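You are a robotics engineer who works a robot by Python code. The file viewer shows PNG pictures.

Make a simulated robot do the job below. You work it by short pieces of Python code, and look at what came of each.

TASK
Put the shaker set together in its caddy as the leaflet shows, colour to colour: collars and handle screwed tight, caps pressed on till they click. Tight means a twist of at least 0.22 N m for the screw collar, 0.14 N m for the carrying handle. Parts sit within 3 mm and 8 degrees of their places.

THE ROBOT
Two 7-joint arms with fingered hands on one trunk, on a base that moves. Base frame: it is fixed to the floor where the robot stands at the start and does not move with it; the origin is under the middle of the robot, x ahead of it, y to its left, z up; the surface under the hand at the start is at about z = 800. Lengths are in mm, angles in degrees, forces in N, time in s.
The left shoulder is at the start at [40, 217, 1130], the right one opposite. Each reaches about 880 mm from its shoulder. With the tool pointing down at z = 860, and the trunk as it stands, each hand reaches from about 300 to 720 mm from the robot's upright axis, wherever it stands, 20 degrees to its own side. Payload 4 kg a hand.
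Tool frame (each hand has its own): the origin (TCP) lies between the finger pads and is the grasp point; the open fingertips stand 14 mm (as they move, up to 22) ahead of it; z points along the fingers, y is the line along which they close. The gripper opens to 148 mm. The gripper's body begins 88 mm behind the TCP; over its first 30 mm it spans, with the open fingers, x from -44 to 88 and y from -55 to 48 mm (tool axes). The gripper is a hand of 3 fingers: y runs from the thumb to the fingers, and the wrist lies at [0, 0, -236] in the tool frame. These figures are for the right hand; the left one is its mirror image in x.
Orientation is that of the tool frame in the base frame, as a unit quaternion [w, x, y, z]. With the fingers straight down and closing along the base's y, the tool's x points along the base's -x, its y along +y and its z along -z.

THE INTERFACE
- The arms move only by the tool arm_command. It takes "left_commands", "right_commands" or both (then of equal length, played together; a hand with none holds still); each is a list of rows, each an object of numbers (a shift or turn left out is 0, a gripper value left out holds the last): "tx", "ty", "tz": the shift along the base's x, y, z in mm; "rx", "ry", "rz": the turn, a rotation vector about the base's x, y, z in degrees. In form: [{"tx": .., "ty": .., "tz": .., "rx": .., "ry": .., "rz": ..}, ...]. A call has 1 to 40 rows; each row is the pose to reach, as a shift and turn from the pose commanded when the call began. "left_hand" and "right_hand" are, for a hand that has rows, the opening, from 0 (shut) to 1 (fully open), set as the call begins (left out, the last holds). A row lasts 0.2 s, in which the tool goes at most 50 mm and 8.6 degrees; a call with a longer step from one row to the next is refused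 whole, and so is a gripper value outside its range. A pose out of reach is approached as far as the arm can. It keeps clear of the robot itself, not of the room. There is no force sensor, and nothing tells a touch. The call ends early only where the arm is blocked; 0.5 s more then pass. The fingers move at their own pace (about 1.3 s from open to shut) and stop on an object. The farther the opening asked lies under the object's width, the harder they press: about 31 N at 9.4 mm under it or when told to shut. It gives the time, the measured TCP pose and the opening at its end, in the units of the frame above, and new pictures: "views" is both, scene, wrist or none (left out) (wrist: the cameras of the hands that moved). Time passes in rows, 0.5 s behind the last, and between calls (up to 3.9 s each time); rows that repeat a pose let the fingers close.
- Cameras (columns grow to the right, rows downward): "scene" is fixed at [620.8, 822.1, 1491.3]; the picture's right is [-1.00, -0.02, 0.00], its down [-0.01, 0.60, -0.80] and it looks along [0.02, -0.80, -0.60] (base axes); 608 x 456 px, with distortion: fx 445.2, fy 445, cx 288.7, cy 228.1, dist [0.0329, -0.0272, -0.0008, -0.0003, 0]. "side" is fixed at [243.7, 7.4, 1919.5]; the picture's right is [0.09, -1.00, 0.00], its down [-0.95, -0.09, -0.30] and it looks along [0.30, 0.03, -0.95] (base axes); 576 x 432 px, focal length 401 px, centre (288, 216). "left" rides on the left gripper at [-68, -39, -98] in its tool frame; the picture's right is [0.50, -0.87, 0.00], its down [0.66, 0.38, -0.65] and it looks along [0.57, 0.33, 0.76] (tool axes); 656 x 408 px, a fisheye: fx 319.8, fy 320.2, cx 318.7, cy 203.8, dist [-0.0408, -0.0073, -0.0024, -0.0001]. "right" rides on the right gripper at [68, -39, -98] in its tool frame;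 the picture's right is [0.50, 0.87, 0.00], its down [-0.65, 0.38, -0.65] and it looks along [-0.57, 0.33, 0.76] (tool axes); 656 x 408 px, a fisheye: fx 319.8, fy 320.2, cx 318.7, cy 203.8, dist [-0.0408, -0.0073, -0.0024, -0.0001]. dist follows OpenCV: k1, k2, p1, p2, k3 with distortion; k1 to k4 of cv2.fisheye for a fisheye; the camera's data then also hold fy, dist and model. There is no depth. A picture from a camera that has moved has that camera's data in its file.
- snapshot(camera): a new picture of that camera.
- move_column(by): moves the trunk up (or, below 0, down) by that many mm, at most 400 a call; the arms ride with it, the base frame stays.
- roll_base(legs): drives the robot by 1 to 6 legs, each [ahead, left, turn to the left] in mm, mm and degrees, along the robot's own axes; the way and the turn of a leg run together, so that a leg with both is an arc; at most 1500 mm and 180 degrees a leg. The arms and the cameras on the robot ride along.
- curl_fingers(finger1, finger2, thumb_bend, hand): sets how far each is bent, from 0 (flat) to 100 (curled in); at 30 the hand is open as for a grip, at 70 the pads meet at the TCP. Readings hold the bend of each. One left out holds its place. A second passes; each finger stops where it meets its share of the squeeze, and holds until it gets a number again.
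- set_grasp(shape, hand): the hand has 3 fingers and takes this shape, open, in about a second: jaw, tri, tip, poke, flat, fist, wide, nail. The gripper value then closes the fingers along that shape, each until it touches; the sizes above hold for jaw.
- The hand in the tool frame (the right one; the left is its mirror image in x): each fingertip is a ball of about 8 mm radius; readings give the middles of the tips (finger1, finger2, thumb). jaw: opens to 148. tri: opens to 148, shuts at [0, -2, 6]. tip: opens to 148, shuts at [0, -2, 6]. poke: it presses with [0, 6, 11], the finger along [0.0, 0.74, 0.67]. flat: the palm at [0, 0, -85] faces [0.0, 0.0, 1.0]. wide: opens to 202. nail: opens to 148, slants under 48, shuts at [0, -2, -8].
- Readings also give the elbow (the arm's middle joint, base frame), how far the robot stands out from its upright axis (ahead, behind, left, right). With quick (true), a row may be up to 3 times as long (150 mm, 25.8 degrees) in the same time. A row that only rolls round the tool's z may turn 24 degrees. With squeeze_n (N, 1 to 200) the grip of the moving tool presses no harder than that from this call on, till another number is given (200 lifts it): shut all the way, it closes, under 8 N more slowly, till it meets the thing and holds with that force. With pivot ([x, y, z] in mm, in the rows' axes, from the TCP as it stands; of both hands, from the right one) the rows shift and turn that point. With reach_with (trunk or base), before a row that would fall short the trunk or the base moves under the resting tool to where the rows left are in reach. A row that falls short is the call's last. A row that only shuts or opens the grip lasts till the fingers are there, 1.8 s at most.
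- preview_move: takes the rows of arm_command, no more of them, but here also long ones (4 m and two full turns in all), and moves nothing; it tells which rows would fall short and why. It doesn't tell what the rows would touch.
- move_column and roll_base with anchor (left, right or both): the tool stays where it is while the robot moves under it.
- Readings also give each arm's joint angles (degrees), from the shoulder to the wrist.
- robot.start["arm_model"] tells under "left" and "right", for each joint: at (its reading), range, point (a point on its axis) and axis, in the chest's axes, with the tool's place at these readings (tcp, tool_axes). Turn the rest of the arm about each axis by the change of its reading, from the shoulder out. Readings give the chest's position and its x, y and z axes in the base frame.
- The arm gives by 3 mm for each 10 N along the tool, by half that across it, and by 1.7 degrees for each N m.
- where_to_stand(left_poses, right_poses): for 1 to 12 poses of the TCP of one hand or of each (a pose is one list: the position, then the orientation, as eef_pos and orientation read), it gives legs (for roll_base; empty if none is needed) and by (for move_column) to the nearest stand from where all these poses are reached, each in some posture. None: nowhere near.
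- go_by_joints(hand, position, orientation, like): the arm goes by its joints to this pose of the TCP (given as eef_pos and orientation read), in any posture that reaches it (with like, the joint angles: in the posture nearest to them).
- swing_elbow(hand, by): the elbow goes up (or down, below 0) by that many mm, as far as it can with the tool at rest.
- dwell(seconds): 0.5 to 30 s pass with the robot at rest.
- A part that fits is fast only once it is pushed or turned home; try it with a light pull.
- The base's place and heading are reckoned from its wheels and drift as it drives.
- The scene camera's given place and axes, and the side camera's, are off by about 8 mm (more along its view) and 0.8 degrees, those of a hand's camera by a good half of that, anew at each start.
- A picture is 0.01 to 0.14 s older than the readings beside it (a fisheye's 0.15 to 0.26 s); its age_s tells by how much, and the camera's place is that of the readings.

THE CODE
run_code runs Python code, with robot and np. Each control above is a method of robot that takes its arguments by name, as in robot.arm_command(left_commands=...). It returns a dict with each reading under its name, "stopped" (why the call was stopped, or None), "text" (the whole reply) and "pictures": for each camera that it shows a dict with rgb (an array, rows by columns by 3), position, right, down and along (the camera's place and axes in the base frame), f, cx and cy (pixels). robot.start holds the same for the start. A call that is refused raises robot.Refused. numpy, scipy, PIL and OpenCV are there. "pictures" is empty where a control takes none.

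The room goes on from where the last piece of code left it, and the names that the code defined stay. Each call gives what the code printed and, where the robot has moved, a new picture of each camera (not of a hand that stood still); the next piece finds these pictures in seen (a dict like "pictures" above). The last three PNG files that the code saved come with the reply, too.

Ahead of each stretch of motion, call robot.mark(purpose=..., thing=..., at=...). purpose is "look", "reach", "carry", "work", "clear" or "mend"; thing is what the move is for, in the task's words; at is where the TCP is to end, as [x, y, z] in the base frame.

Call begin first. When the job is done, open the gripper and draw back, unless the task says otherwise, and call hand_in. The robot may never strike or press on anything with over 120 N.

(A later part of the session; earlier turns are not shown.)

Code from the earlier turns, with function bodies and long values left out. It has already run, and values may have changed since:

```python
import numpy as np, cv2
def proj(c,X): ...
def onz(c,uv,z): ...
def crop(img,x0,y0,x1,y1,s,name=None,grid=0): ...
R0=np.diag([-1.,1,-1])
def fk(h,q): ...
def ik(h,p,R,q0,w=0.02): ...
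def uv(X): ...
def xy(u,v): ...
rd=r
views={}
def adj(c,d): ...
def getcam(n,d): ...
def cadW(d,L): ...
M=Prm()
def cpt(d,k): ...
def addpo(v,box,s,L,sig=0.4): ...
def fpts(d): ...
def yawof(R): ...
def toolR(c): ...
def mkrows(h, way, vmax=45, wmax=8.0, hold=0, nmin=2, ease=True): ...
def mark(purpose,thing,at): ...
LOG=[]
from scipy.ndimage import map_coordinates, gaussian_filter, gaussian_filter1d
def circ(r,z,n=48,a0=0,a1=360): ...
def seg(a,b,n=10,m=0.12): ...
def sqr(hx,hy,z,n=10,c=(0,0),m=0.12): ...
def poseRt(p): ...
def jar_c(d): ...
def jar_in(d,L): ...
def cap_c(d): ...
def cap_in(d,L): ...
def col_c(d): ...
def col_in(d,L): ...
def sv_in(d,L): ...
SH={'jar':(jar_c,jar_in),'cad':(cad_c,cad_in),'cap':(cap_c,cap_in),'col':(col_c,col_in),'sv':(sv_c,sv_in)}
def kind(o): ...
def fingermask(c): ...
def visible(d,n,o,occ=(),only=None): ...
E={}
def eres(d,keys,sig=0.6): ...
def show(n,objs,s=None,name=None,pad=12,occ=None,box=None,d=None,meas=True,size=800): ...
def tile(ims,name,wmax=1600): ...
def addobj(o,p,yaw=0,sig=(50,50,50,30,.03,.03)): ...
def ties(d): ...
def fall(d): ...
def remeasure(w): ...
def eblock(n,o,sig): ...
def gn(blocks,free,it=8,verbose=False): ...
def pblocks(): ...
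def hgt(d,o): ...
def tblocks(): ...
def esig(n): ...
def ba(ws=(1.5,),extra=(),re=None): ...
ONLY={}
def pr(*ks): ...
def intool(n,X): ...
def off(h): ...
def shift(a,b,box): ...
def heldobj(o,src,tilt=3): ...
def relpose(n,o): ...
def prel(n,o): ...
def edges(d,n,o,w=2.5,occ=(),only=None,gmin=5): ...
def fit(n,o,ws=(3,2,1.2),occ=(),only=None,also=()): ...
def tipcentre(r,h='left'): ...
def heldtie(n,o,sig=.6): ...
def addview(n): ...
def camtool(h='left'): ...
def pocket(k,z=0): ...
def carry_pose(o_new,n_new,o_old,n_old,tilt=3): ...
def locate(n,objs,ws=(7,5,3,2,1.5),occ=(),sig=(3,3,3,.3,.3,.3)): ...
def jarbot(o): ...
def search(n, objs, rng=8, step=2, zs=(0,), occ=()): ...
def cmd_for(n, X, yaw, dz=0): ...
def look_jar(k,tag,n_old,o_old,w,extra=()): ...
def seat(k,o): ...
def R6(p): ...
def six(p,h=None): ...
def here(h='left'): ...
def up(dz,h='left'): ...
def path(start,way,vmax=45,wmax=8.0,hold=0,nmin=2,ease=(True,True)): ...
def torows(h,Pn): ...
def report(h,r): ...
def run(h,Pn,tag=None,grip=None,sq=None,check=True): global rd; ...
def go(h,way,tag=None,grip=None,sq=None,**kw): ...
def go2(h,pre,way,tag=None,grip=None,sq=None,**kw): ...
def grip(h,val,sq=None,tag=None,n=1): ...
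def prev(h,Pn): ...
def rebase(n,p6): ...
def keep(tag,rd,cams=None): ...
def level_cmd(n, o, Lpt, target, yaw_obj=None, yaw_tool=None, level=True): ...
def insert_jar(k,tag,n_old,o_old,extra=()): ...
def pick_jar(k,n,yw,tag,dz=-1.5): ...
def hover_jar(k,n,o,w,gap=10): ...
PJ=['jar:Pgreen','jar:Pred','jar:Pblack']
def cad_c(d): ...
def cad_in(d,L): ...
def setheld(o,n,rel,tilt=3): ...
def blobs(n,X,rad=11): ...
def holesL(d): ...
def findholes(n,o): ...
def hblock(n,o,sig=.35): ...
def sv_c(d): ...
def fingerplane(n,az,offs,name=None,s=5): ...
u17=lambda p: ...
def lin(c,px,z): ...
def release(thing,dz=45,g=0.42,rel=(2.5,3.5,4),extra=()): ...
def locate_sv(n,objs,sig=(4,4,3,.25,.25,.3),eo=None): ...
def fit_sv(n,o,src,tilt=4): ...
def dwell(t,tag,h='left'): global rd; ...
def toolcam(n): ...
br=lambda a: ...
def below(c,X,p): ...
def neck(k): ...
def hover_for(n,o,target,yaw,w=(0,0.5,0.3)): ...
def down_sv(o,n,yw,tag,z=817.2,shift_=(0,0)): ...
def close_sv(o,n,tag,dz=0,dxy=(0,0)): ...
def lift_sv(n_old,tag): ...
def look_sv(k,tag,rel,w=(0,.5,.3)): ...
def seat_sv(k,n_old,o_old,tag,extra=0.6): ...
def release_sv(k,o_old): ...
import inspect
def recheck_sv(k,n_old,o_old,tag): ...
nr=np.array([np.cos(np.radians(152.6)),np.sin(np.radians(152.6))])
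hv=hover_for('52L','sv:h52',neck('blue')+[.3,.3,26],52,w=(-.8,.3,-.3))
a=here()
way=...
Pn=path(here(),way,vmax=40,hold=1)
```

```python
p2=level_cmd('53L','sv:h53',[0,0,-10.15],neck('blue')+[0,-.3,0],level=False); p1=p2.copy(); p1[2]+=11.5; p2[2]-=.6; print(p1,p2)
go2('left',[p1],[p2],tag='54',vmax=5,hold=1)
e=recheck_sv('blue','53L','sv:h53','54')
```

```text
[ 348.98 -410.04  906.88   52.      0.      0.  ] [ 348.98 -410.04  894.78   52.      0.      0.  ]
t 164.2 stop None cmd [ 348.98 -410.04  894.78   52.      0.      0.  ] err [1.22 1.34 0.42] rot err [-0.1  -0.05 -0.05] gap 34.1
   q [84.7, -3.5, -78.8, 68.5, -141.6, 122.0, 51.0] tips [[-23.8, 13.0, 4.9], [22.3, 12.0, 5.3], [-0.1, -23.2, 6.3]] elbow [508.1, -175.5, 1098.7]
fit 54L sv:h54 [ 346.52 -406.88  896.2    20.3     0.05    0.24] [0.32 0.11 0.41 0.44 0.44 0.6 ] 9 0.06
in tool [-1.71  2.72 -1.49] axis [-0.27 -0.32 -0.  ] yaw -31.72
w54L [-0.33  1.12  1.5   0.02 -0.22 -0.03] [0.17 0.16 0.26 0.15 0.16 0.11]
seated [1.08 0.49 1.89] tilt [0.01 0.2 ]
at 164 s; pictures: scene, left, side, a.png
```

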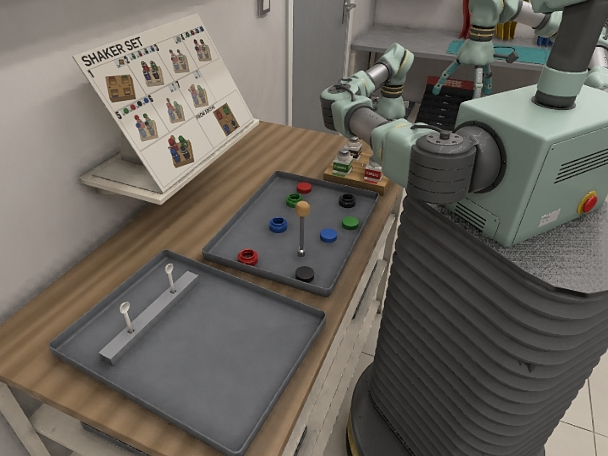

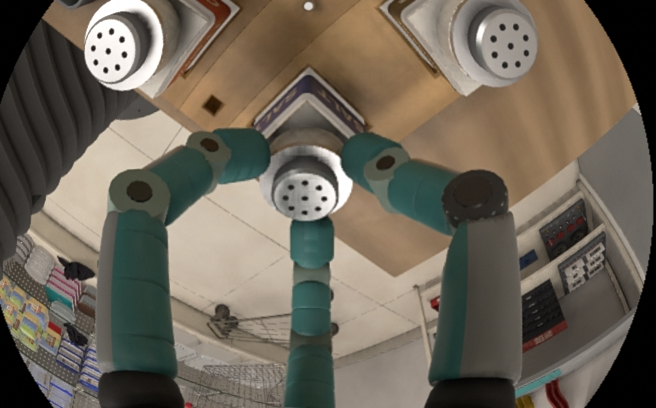

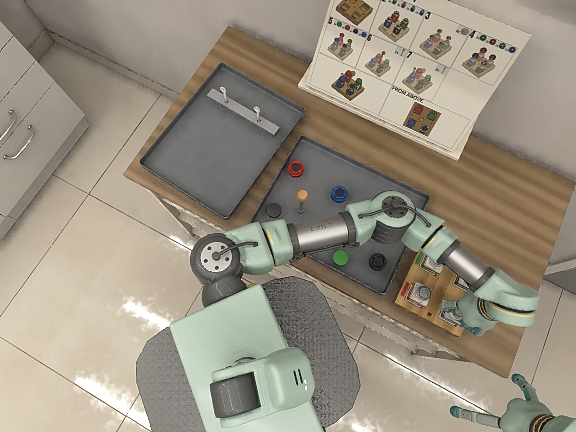

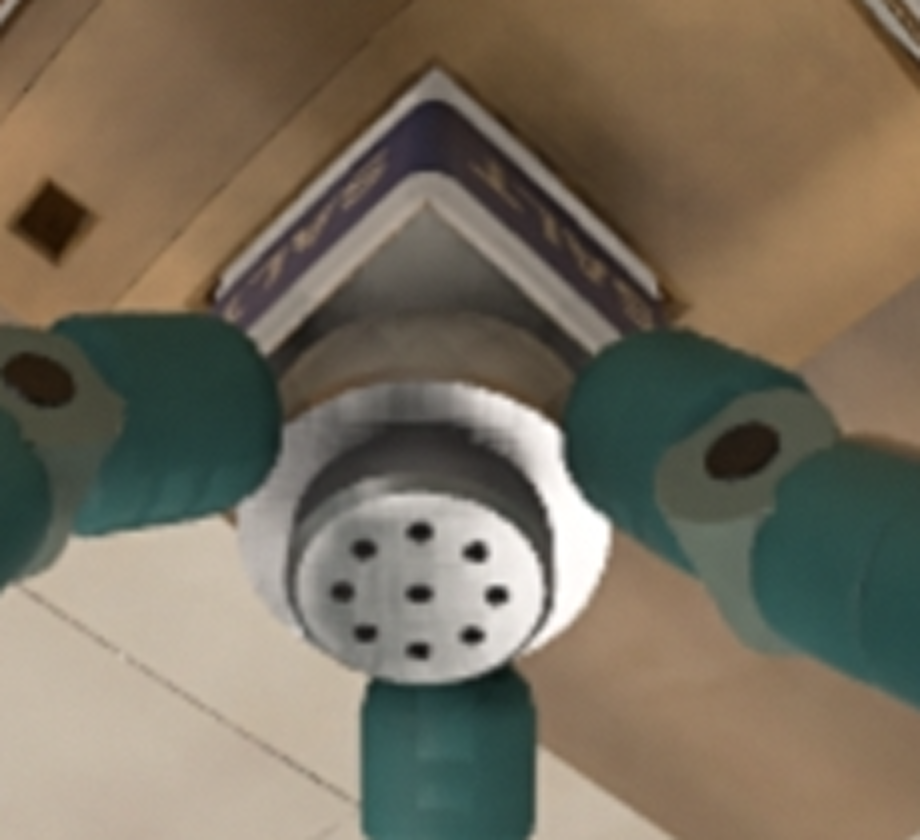

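```python
for c_,r_ in LOG:
    if c_['p'][1]<-250 and c_['p'][2]<930: print(c_['p'].round(0),round(c_['yaw']),r_['left_joint angles'])
print([ (j['range']) for j in robot.start['arm_model']['left']['joints']] if 'joints' in robot.start['arm_model']['left'] else robot.start['arm_model']['left'])
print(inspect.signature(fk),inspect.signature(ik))
print([k for k in M.v if not k.startswith('w') and ':' not in k])
print(rd.keys())
crop(seen['side']['rgb'],240,125,440,305,6,'a.png')
```

```text
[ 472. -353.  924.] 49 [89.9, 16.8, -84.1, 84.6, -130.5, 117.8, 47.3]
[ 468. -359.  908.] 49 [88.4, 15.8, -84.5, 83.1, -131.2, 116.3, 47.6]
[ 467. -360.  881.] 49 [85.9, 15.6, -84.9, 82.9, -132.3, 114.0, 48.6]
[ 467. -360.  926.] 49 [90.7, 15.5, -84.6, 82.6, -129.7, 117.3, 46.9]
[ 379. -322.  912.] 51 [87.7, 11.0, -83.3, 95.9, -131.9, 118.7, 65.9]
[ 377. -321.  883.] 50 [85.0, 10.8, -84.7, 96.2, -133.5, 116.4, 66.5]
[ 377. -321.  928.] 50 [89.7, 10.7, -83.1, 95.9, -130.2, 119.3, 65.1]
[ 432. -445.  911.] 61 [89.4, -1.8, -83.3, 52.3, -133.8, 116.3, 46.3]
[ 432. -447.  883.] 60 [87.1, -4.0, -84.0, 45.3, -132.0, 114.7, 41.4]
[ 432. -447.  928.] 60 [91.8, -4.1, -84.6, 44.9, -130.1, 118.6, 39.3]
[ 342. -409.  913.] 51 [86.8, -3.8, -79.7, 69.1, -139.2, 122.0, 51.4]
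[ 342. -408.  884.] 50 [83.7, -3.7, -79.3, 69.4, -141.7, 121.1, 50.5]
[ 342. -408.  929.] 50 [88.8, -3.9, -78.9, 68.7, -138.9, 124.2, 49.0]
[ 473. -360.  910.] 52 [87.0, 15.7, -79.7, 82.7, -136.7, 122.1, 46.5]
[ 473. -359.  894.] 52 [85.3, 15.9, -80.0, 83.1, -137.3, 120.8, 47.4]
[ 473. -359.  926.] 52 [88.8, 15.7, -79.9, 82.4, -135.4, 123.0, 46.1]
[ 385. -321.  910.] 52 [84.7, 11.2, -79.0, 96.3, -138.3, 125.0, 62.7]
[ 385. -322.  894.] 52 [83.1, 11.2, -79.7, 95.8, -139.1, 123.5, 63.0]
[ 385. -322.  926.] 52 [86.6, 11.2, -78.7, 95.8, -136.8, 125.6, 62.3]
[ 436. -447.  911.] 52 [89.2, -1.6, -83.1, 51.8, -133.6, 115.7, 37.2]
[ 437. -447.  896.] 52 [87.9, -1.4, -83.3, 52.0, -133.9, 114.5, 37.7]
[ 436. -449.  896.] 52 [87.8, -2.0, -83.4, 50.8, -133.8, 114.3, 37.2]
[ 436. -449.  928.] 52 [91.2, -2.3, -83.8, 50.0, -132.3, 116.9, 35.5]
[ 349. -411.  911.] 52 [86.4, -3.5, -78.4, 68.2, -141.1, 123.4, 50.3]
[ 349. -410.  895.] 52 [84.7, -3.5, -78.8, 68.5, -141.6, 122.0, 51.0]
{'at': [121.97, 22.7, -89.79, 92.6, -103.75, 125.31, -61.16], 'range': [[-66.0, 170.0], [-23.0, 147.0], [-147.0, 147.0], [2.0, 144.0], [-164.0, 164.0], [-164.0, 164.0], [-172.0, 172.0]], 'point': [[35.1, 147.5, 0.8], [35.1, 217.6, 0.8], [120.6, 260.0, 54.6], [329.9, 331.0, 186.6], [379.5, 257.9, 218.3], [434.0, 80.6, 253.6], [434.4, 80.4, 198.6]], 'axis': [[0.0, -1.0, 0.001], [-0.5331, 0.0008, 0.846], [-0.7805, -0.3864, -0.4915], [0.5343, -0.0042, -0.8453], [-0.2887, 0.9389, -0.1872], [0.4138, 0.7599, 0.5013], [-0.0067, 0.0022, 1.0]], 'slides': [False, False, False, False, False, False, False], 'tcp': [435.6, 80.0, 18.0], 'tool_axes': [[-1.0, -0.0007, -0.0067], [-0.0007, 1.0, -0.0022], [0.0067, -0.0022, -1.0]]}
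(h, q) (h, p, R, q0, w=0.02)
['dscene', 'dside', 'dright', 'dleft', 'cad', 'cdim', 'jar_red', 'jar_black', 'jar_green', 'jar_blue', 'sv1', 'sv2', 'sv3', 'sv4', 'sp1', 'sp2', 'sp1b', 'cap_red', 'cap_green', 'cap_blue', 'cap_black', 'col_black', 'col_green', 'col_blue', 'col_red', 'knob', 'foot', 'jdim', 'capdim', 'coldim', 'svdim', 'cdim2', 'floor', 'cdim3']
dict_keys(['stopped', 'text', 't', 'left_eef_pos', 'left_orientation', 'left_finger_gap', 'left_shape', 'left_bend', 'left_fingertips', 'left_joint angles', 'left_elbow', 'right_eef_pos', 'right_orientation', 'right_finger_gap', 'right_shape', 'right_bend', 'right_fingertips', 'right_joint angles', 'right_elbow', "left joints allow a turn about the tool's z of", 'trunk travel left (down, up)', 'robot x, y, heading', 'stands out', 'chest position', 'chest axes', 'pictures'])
at 164 s; pictures: a.png
```

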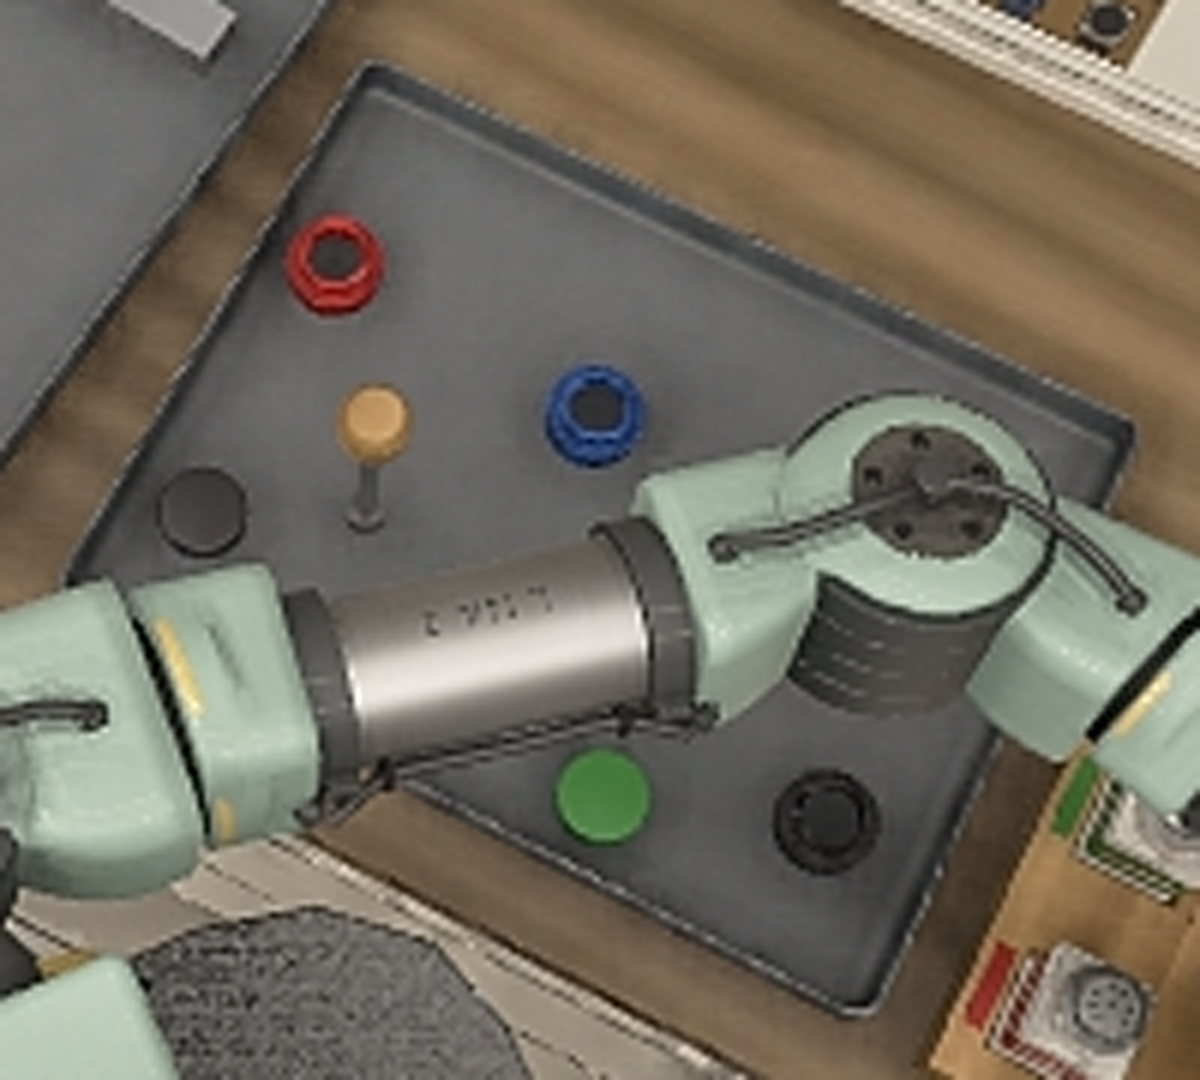

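```python
print(rd["left joints allow a turn about the tool's z of"], rd['trunk travel left (down, up)'], rd['chest position'])
c=getcam('0T',M.v) if '0T' in views else None
print([n for n in views if n.endswith('T') or n.endswith('S')])
T2=[np.round(uv(onz(c,p,822)[:2]),1) for p in[(302.5,135.3),(428.7,196.3),(385,294.2),(251.3,221.7)]]; print(T2)
for k in['col:green','col:red','col:black','col:blue','cap:green','cap:red','cap:black','cap:blue','knob','foot']: print(k,np.round(uv(M.v[k][:2]),1),M.v[k][:3])
def reach(p,h='left'):
    return robot.preview_move(**{h+'_commands':torows(h,[up(60,h),six((p[0],p[1],960,p[3])),six(p)])})['text'].split('\n')[0]
for k in['col:green','col:red','col:black','col:blue','cap:green','cap:red','cap:black','cap:blue']:
    print(k,reach((*M.v[k][:2],818,100)))
print('knob',reach((*M.v['knob'][:2],935,100)))
```

```text
[230.0, -130.0] [-299.0, 207.0] [166.9, 86.8, 1124.1]
['1S', '1T', '0S', '0T', '2T', '2S', '4S', '4T']
[array([756.5, 336.2]), array([754.2, -71.4]), array([442.9, -73.9]), array([450.1, 338.7])]
col:green [650.3  37.5] [ 614.37 -216.36  825.04]
col:red [654.2 306.6] [721.8   30.37 825.08]
col:black [515.7 -20.4] [ 467.91 -217.8   825.11]
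col:blue [643.8 159.7] [ 655.55 -101.14  825.02]
cap:green [478.   74.4] [ 469.72 -115.83  815.85]
cap:red [651.8 -38.6] [ 586.4  -287.11  815.82]
cap:black [512.7 303.2] [589.99  81.9  815.81]
cap:blue [511.9 146.3] [528.72 -62.57 815.81]
knob [548.9 234.2] [596.79   4.24 934.96]
foot [548.6 234.7] [596.65   4.8  808.55]
col:green every row is in reach
col:red every row is in reach
col:black every row is in reach
col:blue every row is in reach
cap:green every row is in reach
cap:red every row is in reach
cap:black left hand would fall short: row 2, 3 (row 2: joint 4 at its end (1 is at the shoulder); short by 145.0 mm and 13.0 degrees; the last pose is in reach with the trunk moved by 100.0 mm; with reach_with the robot looks for a place from which the rows are in reach)
cap:blue every row is in reach
knob every row is in reach
at 164 s; pictures: scene, side
```

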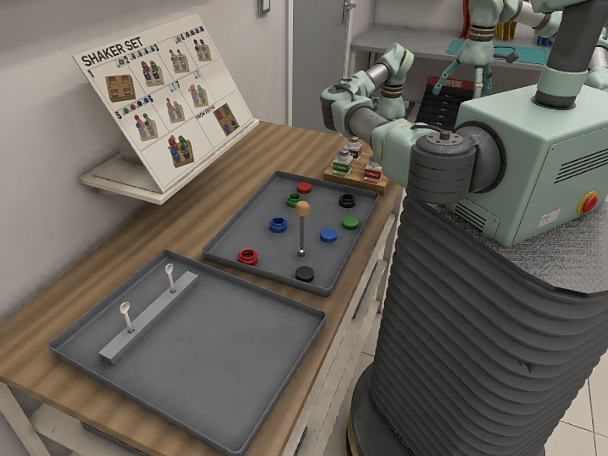

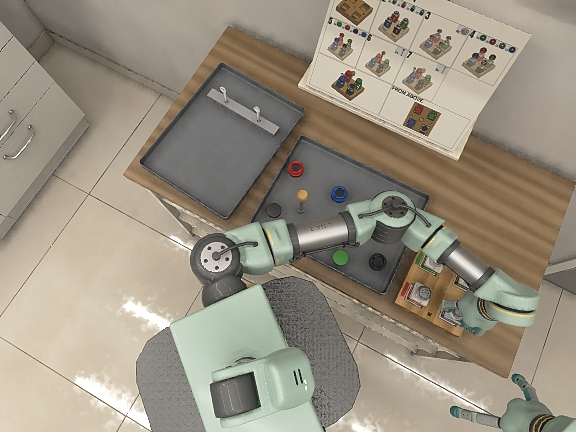

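```python
mark('clear','sieve',up(32)); go2('left',[up(.3),up(.8),up(2)],[up(32)],grip=0.40,vmax=20,tag='55')
M.add('sv:Pblue',np.r_[neck('blue')[:2],896.5,M.v['sv:h54'][3],0,0],[5,5,5,30,5,5])
n='55L'; M.v['w'+n]=M.v['w54L']-[0,0,1.5,0,0,0]
for j in PJ: ONLY[n,j]=['sh','l1','l2']
oc=[q for q in M.v if q.startswith('sv:P')]
search(n,PJ+['cad:'],3,1,occ=PJ+oc); locate(n,PJ+['cad:'],ws=(3,2,1.5),occ=oc,sig=(2,2,2,.2,.2,.2))
fit_sv(n,'sv:Pblue',None); print(M.v['sv:Pblue'][:3]-neck('blue'))
cg=M.v['col:green'][:2]; a=here()
way=[(a[0]+45,a[1]+35,945,66),(*xy(610,-50),935,115),(cg[0]-4,cg[1]-4,890,137),(*cg,858,140)]
Pn=path(here(),way,hold=1)
for p in Pn: print(p[:4].round(0),np.round(uv(p[:2])))
print(prev('left',Pn))
```

```text
t 166.7 stop None cmd [ 348.98 -410.04  926.78   52.      0.      0.  ] err [0.72 0.54 0.02] rot err [-0.1  -0.05 -0.05] gap 59.2
   q [88.3, -3.5, -78.5, 68.1, -139.6, 124.1, 49.9] tips [[-32.0, 19.2, 5.8], [32.3, 19.2, 6.7], [0.3, -38.0, 6.3]] elbow [508.0, -176.9, 1119.5]
w55L [-0.87  0.89 -1.66 -0.07 -0.2  -0.  ] [0.25 0.23 0.26 0.14 0.16 0.11]
fit 55L sv:Pblue [ 347.5  -406.24  897.59   20.26   -0.43    0.19] [0.26 0.1  0.45 0.53 0.49 0.55] 9 0.1
in tool [-1.88  2.36 27.52] axis [-0.53 -0.09 -0.  ] yaw -31.74
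[ 1.07  0.15 11.87]
[ 359. -402.  932.   55.] [ 486. -232.]
[ 384. -382.  943.   63.] [ 502. -205.]
[ 408. -366.  945.   70.] [ 517. -180.]
[ 432. -351.  944.   78.] [ 534. -157.]
[ 455. -337.  943.   86.] [ 550. -135.]
[ 479. -324.  942.   94.] [ 566. -114.]
[ 502. -310.  940.  101.] [582. -92.]
[ 525. -295.  937.  109.] [598. -69.]
[ 549. -278.  934.  117.] [613. -44.]
[ 574. -255.  925.  124.] [628. -14.]
[ 598. -232.  908.  132.] [642.  17.]
[ 613. -218.  875.  139.] [650.  36.]
[ 614. -216.  858.  140.] [650.  37.]
[ 614. -216.  858.  140.] [650.  37.]
every row is in reach
at 167 s; pictures: scene, left, side
```

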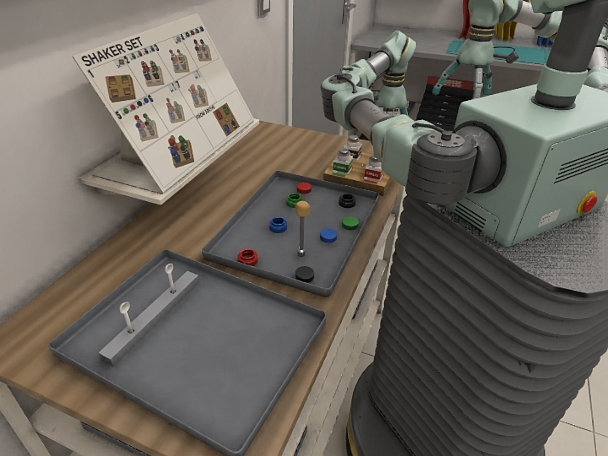

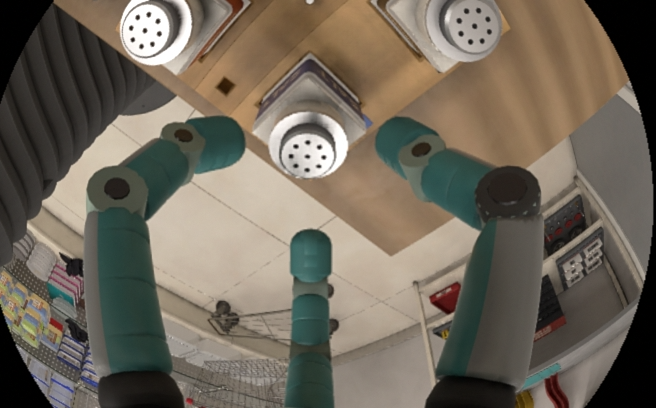

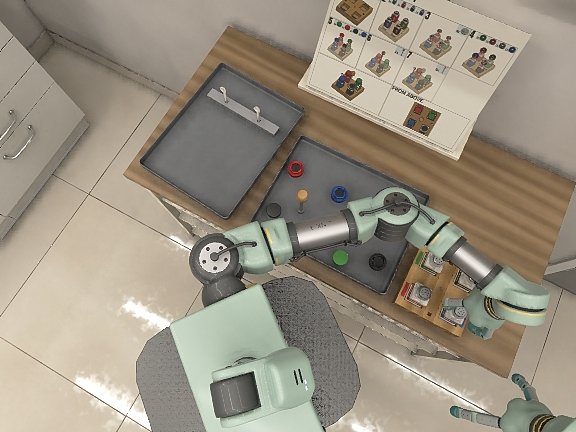

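```python
mark('reach','green collar',(*cg,819.5))
run('left',Pn,'56')
n='56L'; L=['col:green','cap:red','col:black']
search(n,L,6,1); locate(n,L,ws=(3,2,1.5)); prel(n,'col:green')
show(n,L,box=(0,0,656,408),s=2,name='a.png'); crop(views[n]['rgb'],250,80,370,200,8,'b.png')
```

```text
t 170.9 stop None cmd [ 614.37 -216.36  858.    140.      0.      0.  ] err [ 0.93  1.86 -0.2 ] rot err [0.   0.   0.12] gap 59.3
   q [72.6, 44.6, -69.8, 104.8, -144.0, 124.9, 123.7] tips [[-32.0, 19.2, 5.8], [32.3, 19.2, 6.7], [0.3, -38.0, 6.3]] elbow [711.8, 46.8, 1053.9]
w56L [ 1.29  0.41 -0.2   0.13  0.31  0.04] [0.16 0.14 0.27 0.13 0.14 0.07]
in tool [-0.54  1.08 32.76] axis [-0.33  0.11 -0.  ] yaw -140.04
at 171 s; pictures: scene, left, side, a.png, b.png
```

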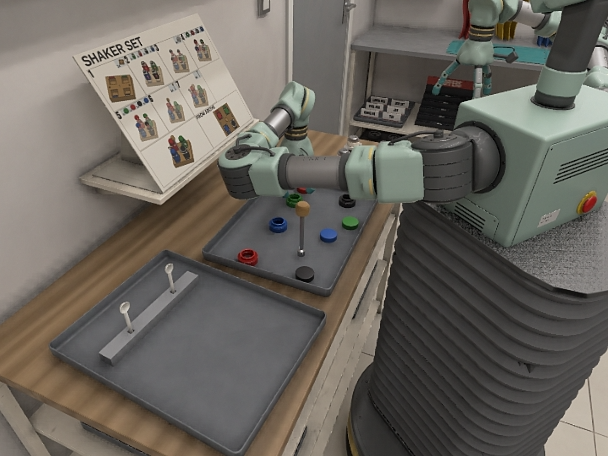

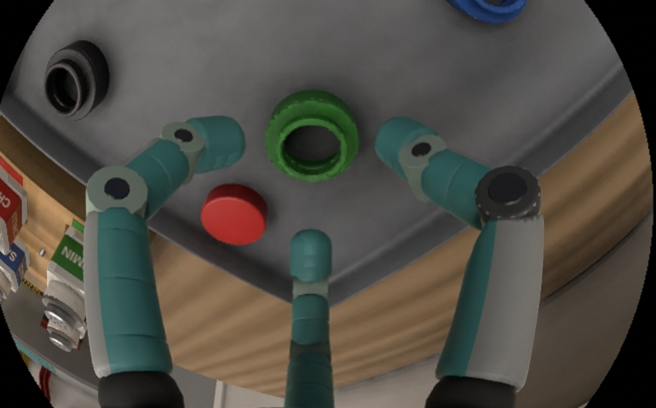

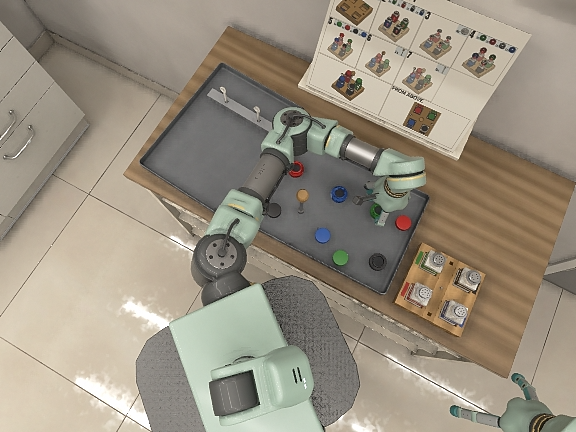

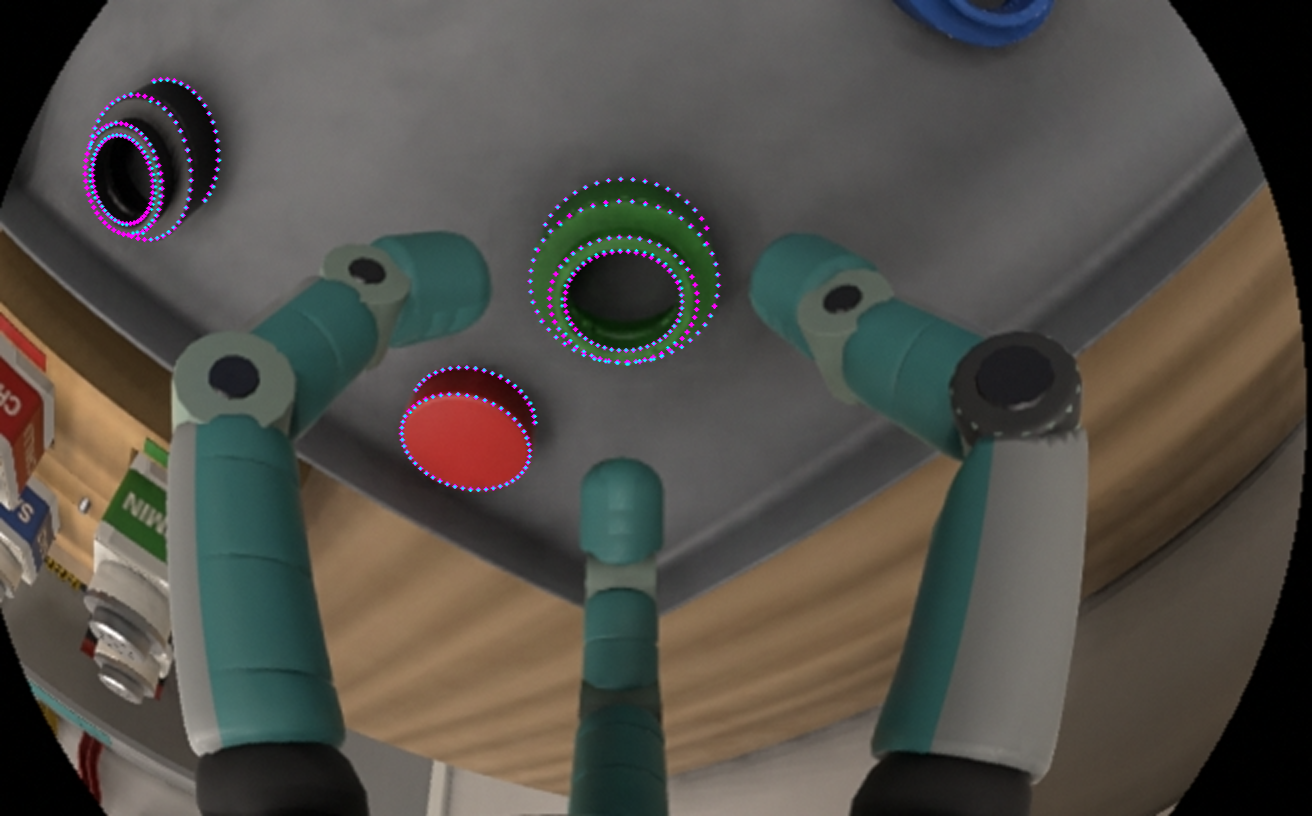

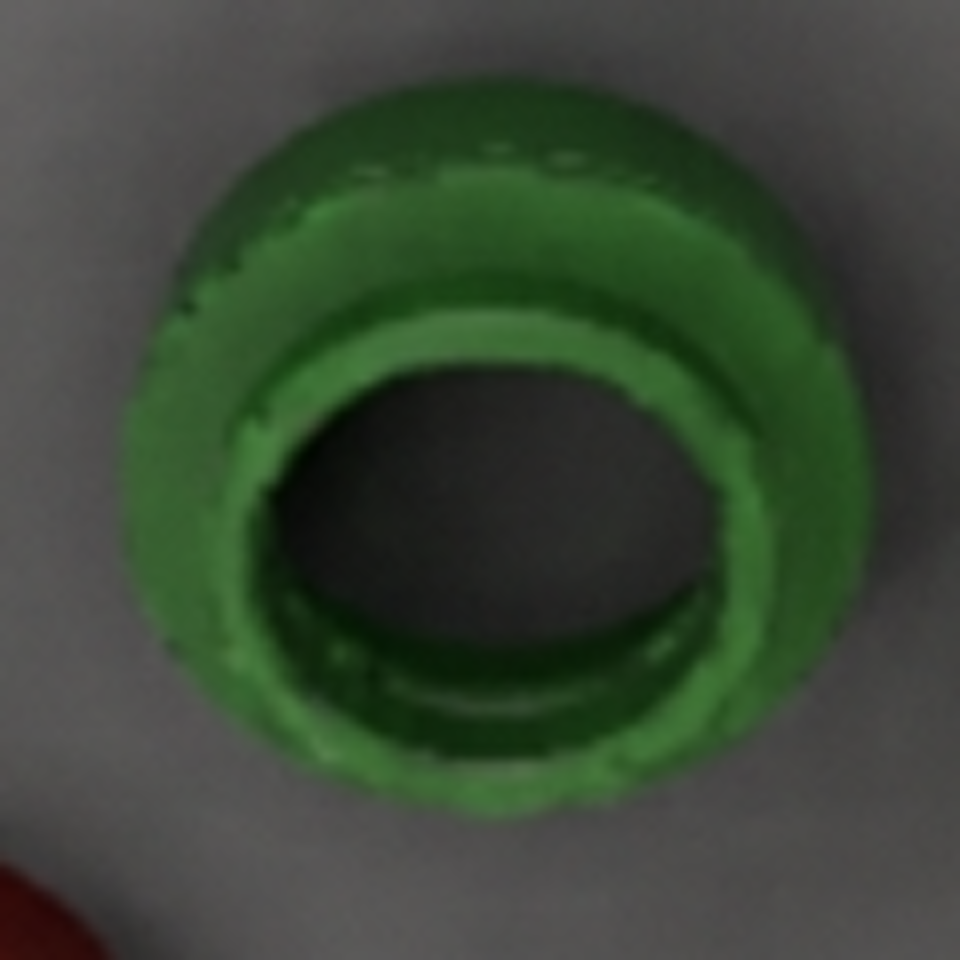

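```python
def pick_col(o,n,yw,tag,z=818.8,sq=15,shift_=(0,0)):
    t=np.r_[M.v[o][:2]-M.v['w'+n][:2]+shift_,z]
    go('left',[(t[0],t[1],838,yw),(*t,yw)],vmax=16)
    grip('left',0,sq,tag,n=1)
    m=tag+'L'; M.v['w'+m]=M.v['w'+n]+[0,0,1.2,0,0,0]; h=kind(o)+':h'+tag; heldobj(h,o,1)
    fit(m,h); prel(m,h); print(tipcentre(rd)); show(m,[h],box=(200,80,430,290),s=4,name='a.png')
pick_col('col:green','56L',140,'57')
```

```text
t 172.1 stop None cmd [ 613.08 -216.76  818.8   140.      0.      0.  ] err [1.22 1.26 0.6 ] rot err [0.   0.   0.01] gap 59.3
   q [67.7, 44.1, -69.8, 103.8, -145.8, 120.4, 125.2] tips [[-32.0, 19.2, 5.8], [32.3, 19.2, 6.7], [0.3, -38.0, 6.3]] elbow [709.2, 48.9, 1027.7]
t 173.4 stop None cmd [ 613.08 -216.76  818.8   140.      0.      0.  ] err [1.22 1.26 0.6 ] rot err [0.   0.   0.12] gap 43.4
   q [67.6, 44.1, -69.8, 103.8, -145.8, 120.4, 125.2] tips [[-21.7, 13.1, 4.4], [26.6, 16.1, 5.7], [0.1, -28.6, 6.1]] elbow [709.2, 48.9, 1027.7]
fit 57L col:h57 [ 616.15 -222.09  818.1     6.87   -0.39   -0.28] sd [ 0.96  2.78  3.39 17.38  0.77  0.71] n 50 mad 0.94
in tool [5.07 3.25 1.68] axis [-0.79 -0.01 -0.  ] yaw -133.17
(array([ 3.38, -0.34]), np.float64(28.451359304289603), np.float64(5.400000000000001))
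at 173 s; pictures: scene, left, side, a.png
```

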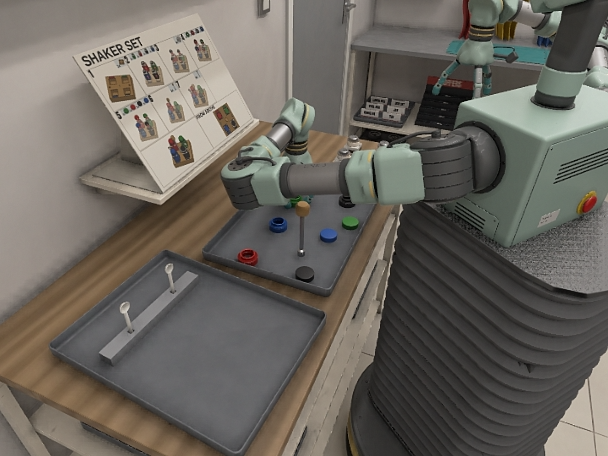

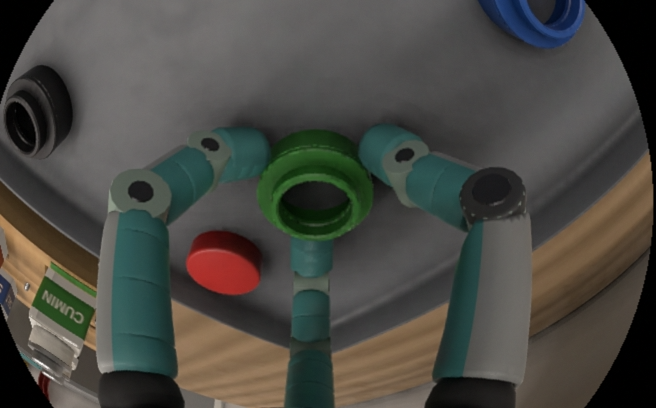

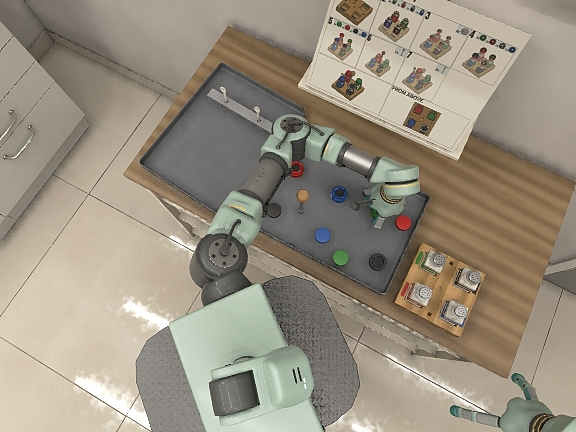

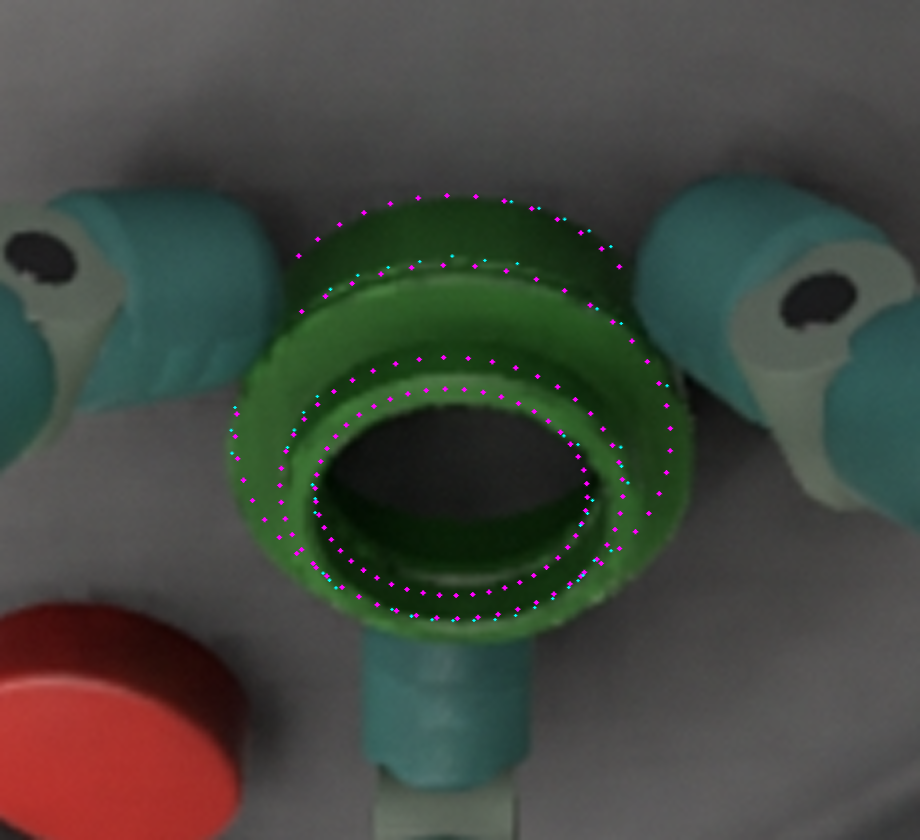

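```python
def fit_held(n,o,zrel,tilt=1,rng=3,only=None,rel=None):
    # search the held thing near the middle of the fingertips
    c0=tipcentre(views[n]['rd'])[0] if rel is None else rel[1][:2]; best=None
    R_=R0.T if rel is None else rel[0]
    c=views[n]
    if 'gm' not in c:
        f=gaussian_filter(c['rgb'].astype(float),(.8,.8,0)); c['gm']=(np.gradient(f,axis=1),np.gradient(f,axis=0))
    gx,gy=c['gm']; setheld(o,n,(R_,np.r_[c0,zrel]),tilt); vis=visible(M.v,n,o,only=only); K=SH[kind(o)][0](M.v)
    Lp=np.vstack([K[a][0][i] for a,(i,_,_) in vis.items() if len(i)]); nn=np.vstack([q[i] for a,(i,_,q) in vis.items() if len(i)]); cam=getcam(n,M.v)
    for dx in np.arange(-rng,rng+.1,.5):
      for dy in np.arange(-rng,rng+.1,.5):
        for dz in(-2,-1,0,1,2):
            setheld(o,n,(R_,np.r_[c0+[dx,dy],zrel+dz]),tilt); R,t=poseRt(M.v[o]); p=proj(cam,Lp@R.T+t)
            g=np.stack([map_coordinates(gx[...,k],p.T[::-1],order=1)*nn[:,0]+map_coordinates(gy[...,k],p.T[::-1],order=1)*nn[:,1] for k in range(3)],1)
            s=np.sqrt(np.linalg.norm(g,axis=1)).mean()
            if best is None or s>best[0]: best=(s,dx,dy,dz)
    setheld(o,n,(R_,np.r_[c0+best[1:3],zrel+best[3]]),tilt); print('search',np.round(best,2))
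    for w in(1.8,1.2):
        E[n,o]=edges(M.v,n,o,w,only=only,gmin=2.5); b=eblock(n,o,.8); gn([b],[o],10)
    r=b[0](M.v)*.8; print('fit',n,o,M.v[o],'sd',M.sd[o],'n',len(r),'mad %.2f'%np.median(np.abs(r))); prel(n,o)
fit_held('57L','col:h57',-5.3)
show('57L',['col:h57'],box=(200,80,430,290),s=4,name='a.png')
```

```text
search [ 3.66 -1.5   0.5  -1.  ]
fit 57L col:h57 [ 615.88 -218.22  825.67  140.4    -0.3     0.6 ] sd [ 0.41  1.13  1.33 19.72  0.39  0.37] n 107 mad 0.24
in tool [ 2.32  0.47 -5.89] axis [-0.06 -0.51 -0.  ] yaw 0.36
at 173 s; pictures: a.png
```

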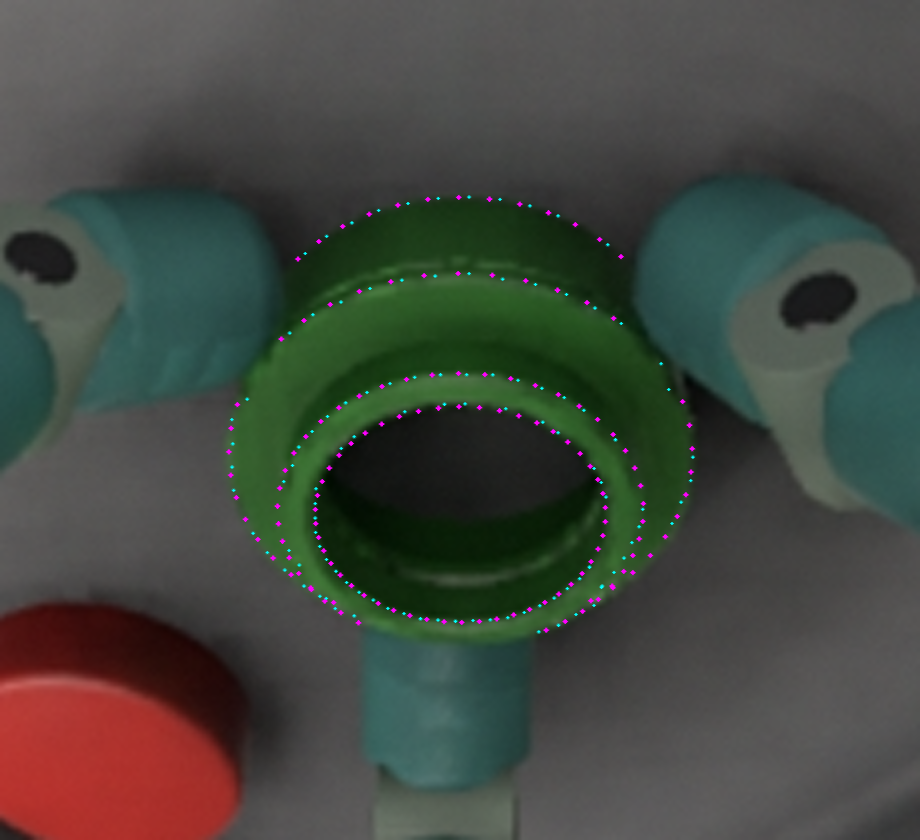

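```python
SV=[q for q in M.v if q.startswith('sv:P')]
def look_col(k,tag,rel,w=(-.5,.3,0),kd='col'):
    n=tag+'L'; o=kd+':h'+tag; M.v['w'+n][:3]=w; fit_held(n,o,rel[1][2],tilt=1.5,rng=1.5,rel=rel); rel=relpose(n,o)
    for j in PJ: ONLY[n,j]=['sh','l1','l2']
    oc=[o]+[q for q in M.v if q[:5] in('sv:Pg','sv:Pr','sv:Pb','col:P','cap:P')]
    search(n,PJ+['cad:'],3,1,occ=PJ+oc); setheld(o,n,rel,1.5)
    locate(n,PJ+['cad:'],ws=(3,2,1.5),occ=oc,sig=(2,2,2,.2,.2,.2)); setheld(o,n,rel,1.5)
    R,t=poseRt(M.v[o]); print('top - neck',t-neck(k),'tilt',M.v[o][4:])
    show(n,PJ+['cad:',o],box=(60,0,560,330),s=3,name='a.png'); return rel
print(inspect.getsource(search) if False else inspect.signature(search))
hv=hover_for('57L','col:h57',neck('green')+[0,0,39],163,w=(-.5,.3,0)); a=here(); print(hv)
mark('carry','green collar',hv-[0,0,20,0])
way=[(a[0]-1,a[1]-1,860,142),(a[0]-40,a[1]-40,925,150),(hv[0]+14,hv[1]+14,934,161),hv]
Pn=path(here(),way,vmax=38,hold=1)
for p in Pn: print(p[:4].round(0),end=';')
run('left',Pn,'58')
rel=look_col('green','58',relpose('57L','col:h57'))
```

```text
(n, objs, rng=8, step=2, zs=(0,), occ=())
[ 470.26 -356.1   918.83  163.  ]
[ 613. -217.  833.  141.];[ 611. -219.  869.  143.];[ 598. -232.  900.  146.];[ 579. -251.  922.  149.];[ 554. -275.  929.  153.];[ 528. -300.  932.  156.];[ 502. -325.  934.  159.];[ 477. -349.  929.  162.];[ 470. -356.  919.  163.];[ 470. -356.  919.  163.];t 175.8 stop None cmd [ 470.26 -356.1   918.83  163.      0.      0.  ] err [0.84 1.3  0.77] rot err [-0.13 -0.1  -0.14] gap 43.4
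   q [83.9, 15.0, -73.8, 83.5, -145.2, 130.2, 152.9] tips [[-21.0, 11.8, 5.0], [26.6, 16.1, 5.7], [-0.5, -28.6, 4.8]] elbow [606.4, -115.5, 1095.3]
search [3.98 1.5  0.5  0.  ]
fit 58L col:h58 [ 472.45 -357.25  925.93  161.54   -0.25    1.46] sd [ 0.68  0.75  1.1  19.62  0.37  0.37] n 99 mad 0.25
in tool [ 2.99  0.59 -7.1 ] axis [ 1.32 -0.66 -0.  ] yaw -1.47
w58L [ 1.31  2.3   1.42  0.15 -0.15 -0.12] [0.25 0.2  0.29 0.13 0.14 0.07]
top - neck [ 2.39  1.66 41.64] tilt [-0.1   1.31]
at 176 s; pictures: scene, left, side, a.png
```

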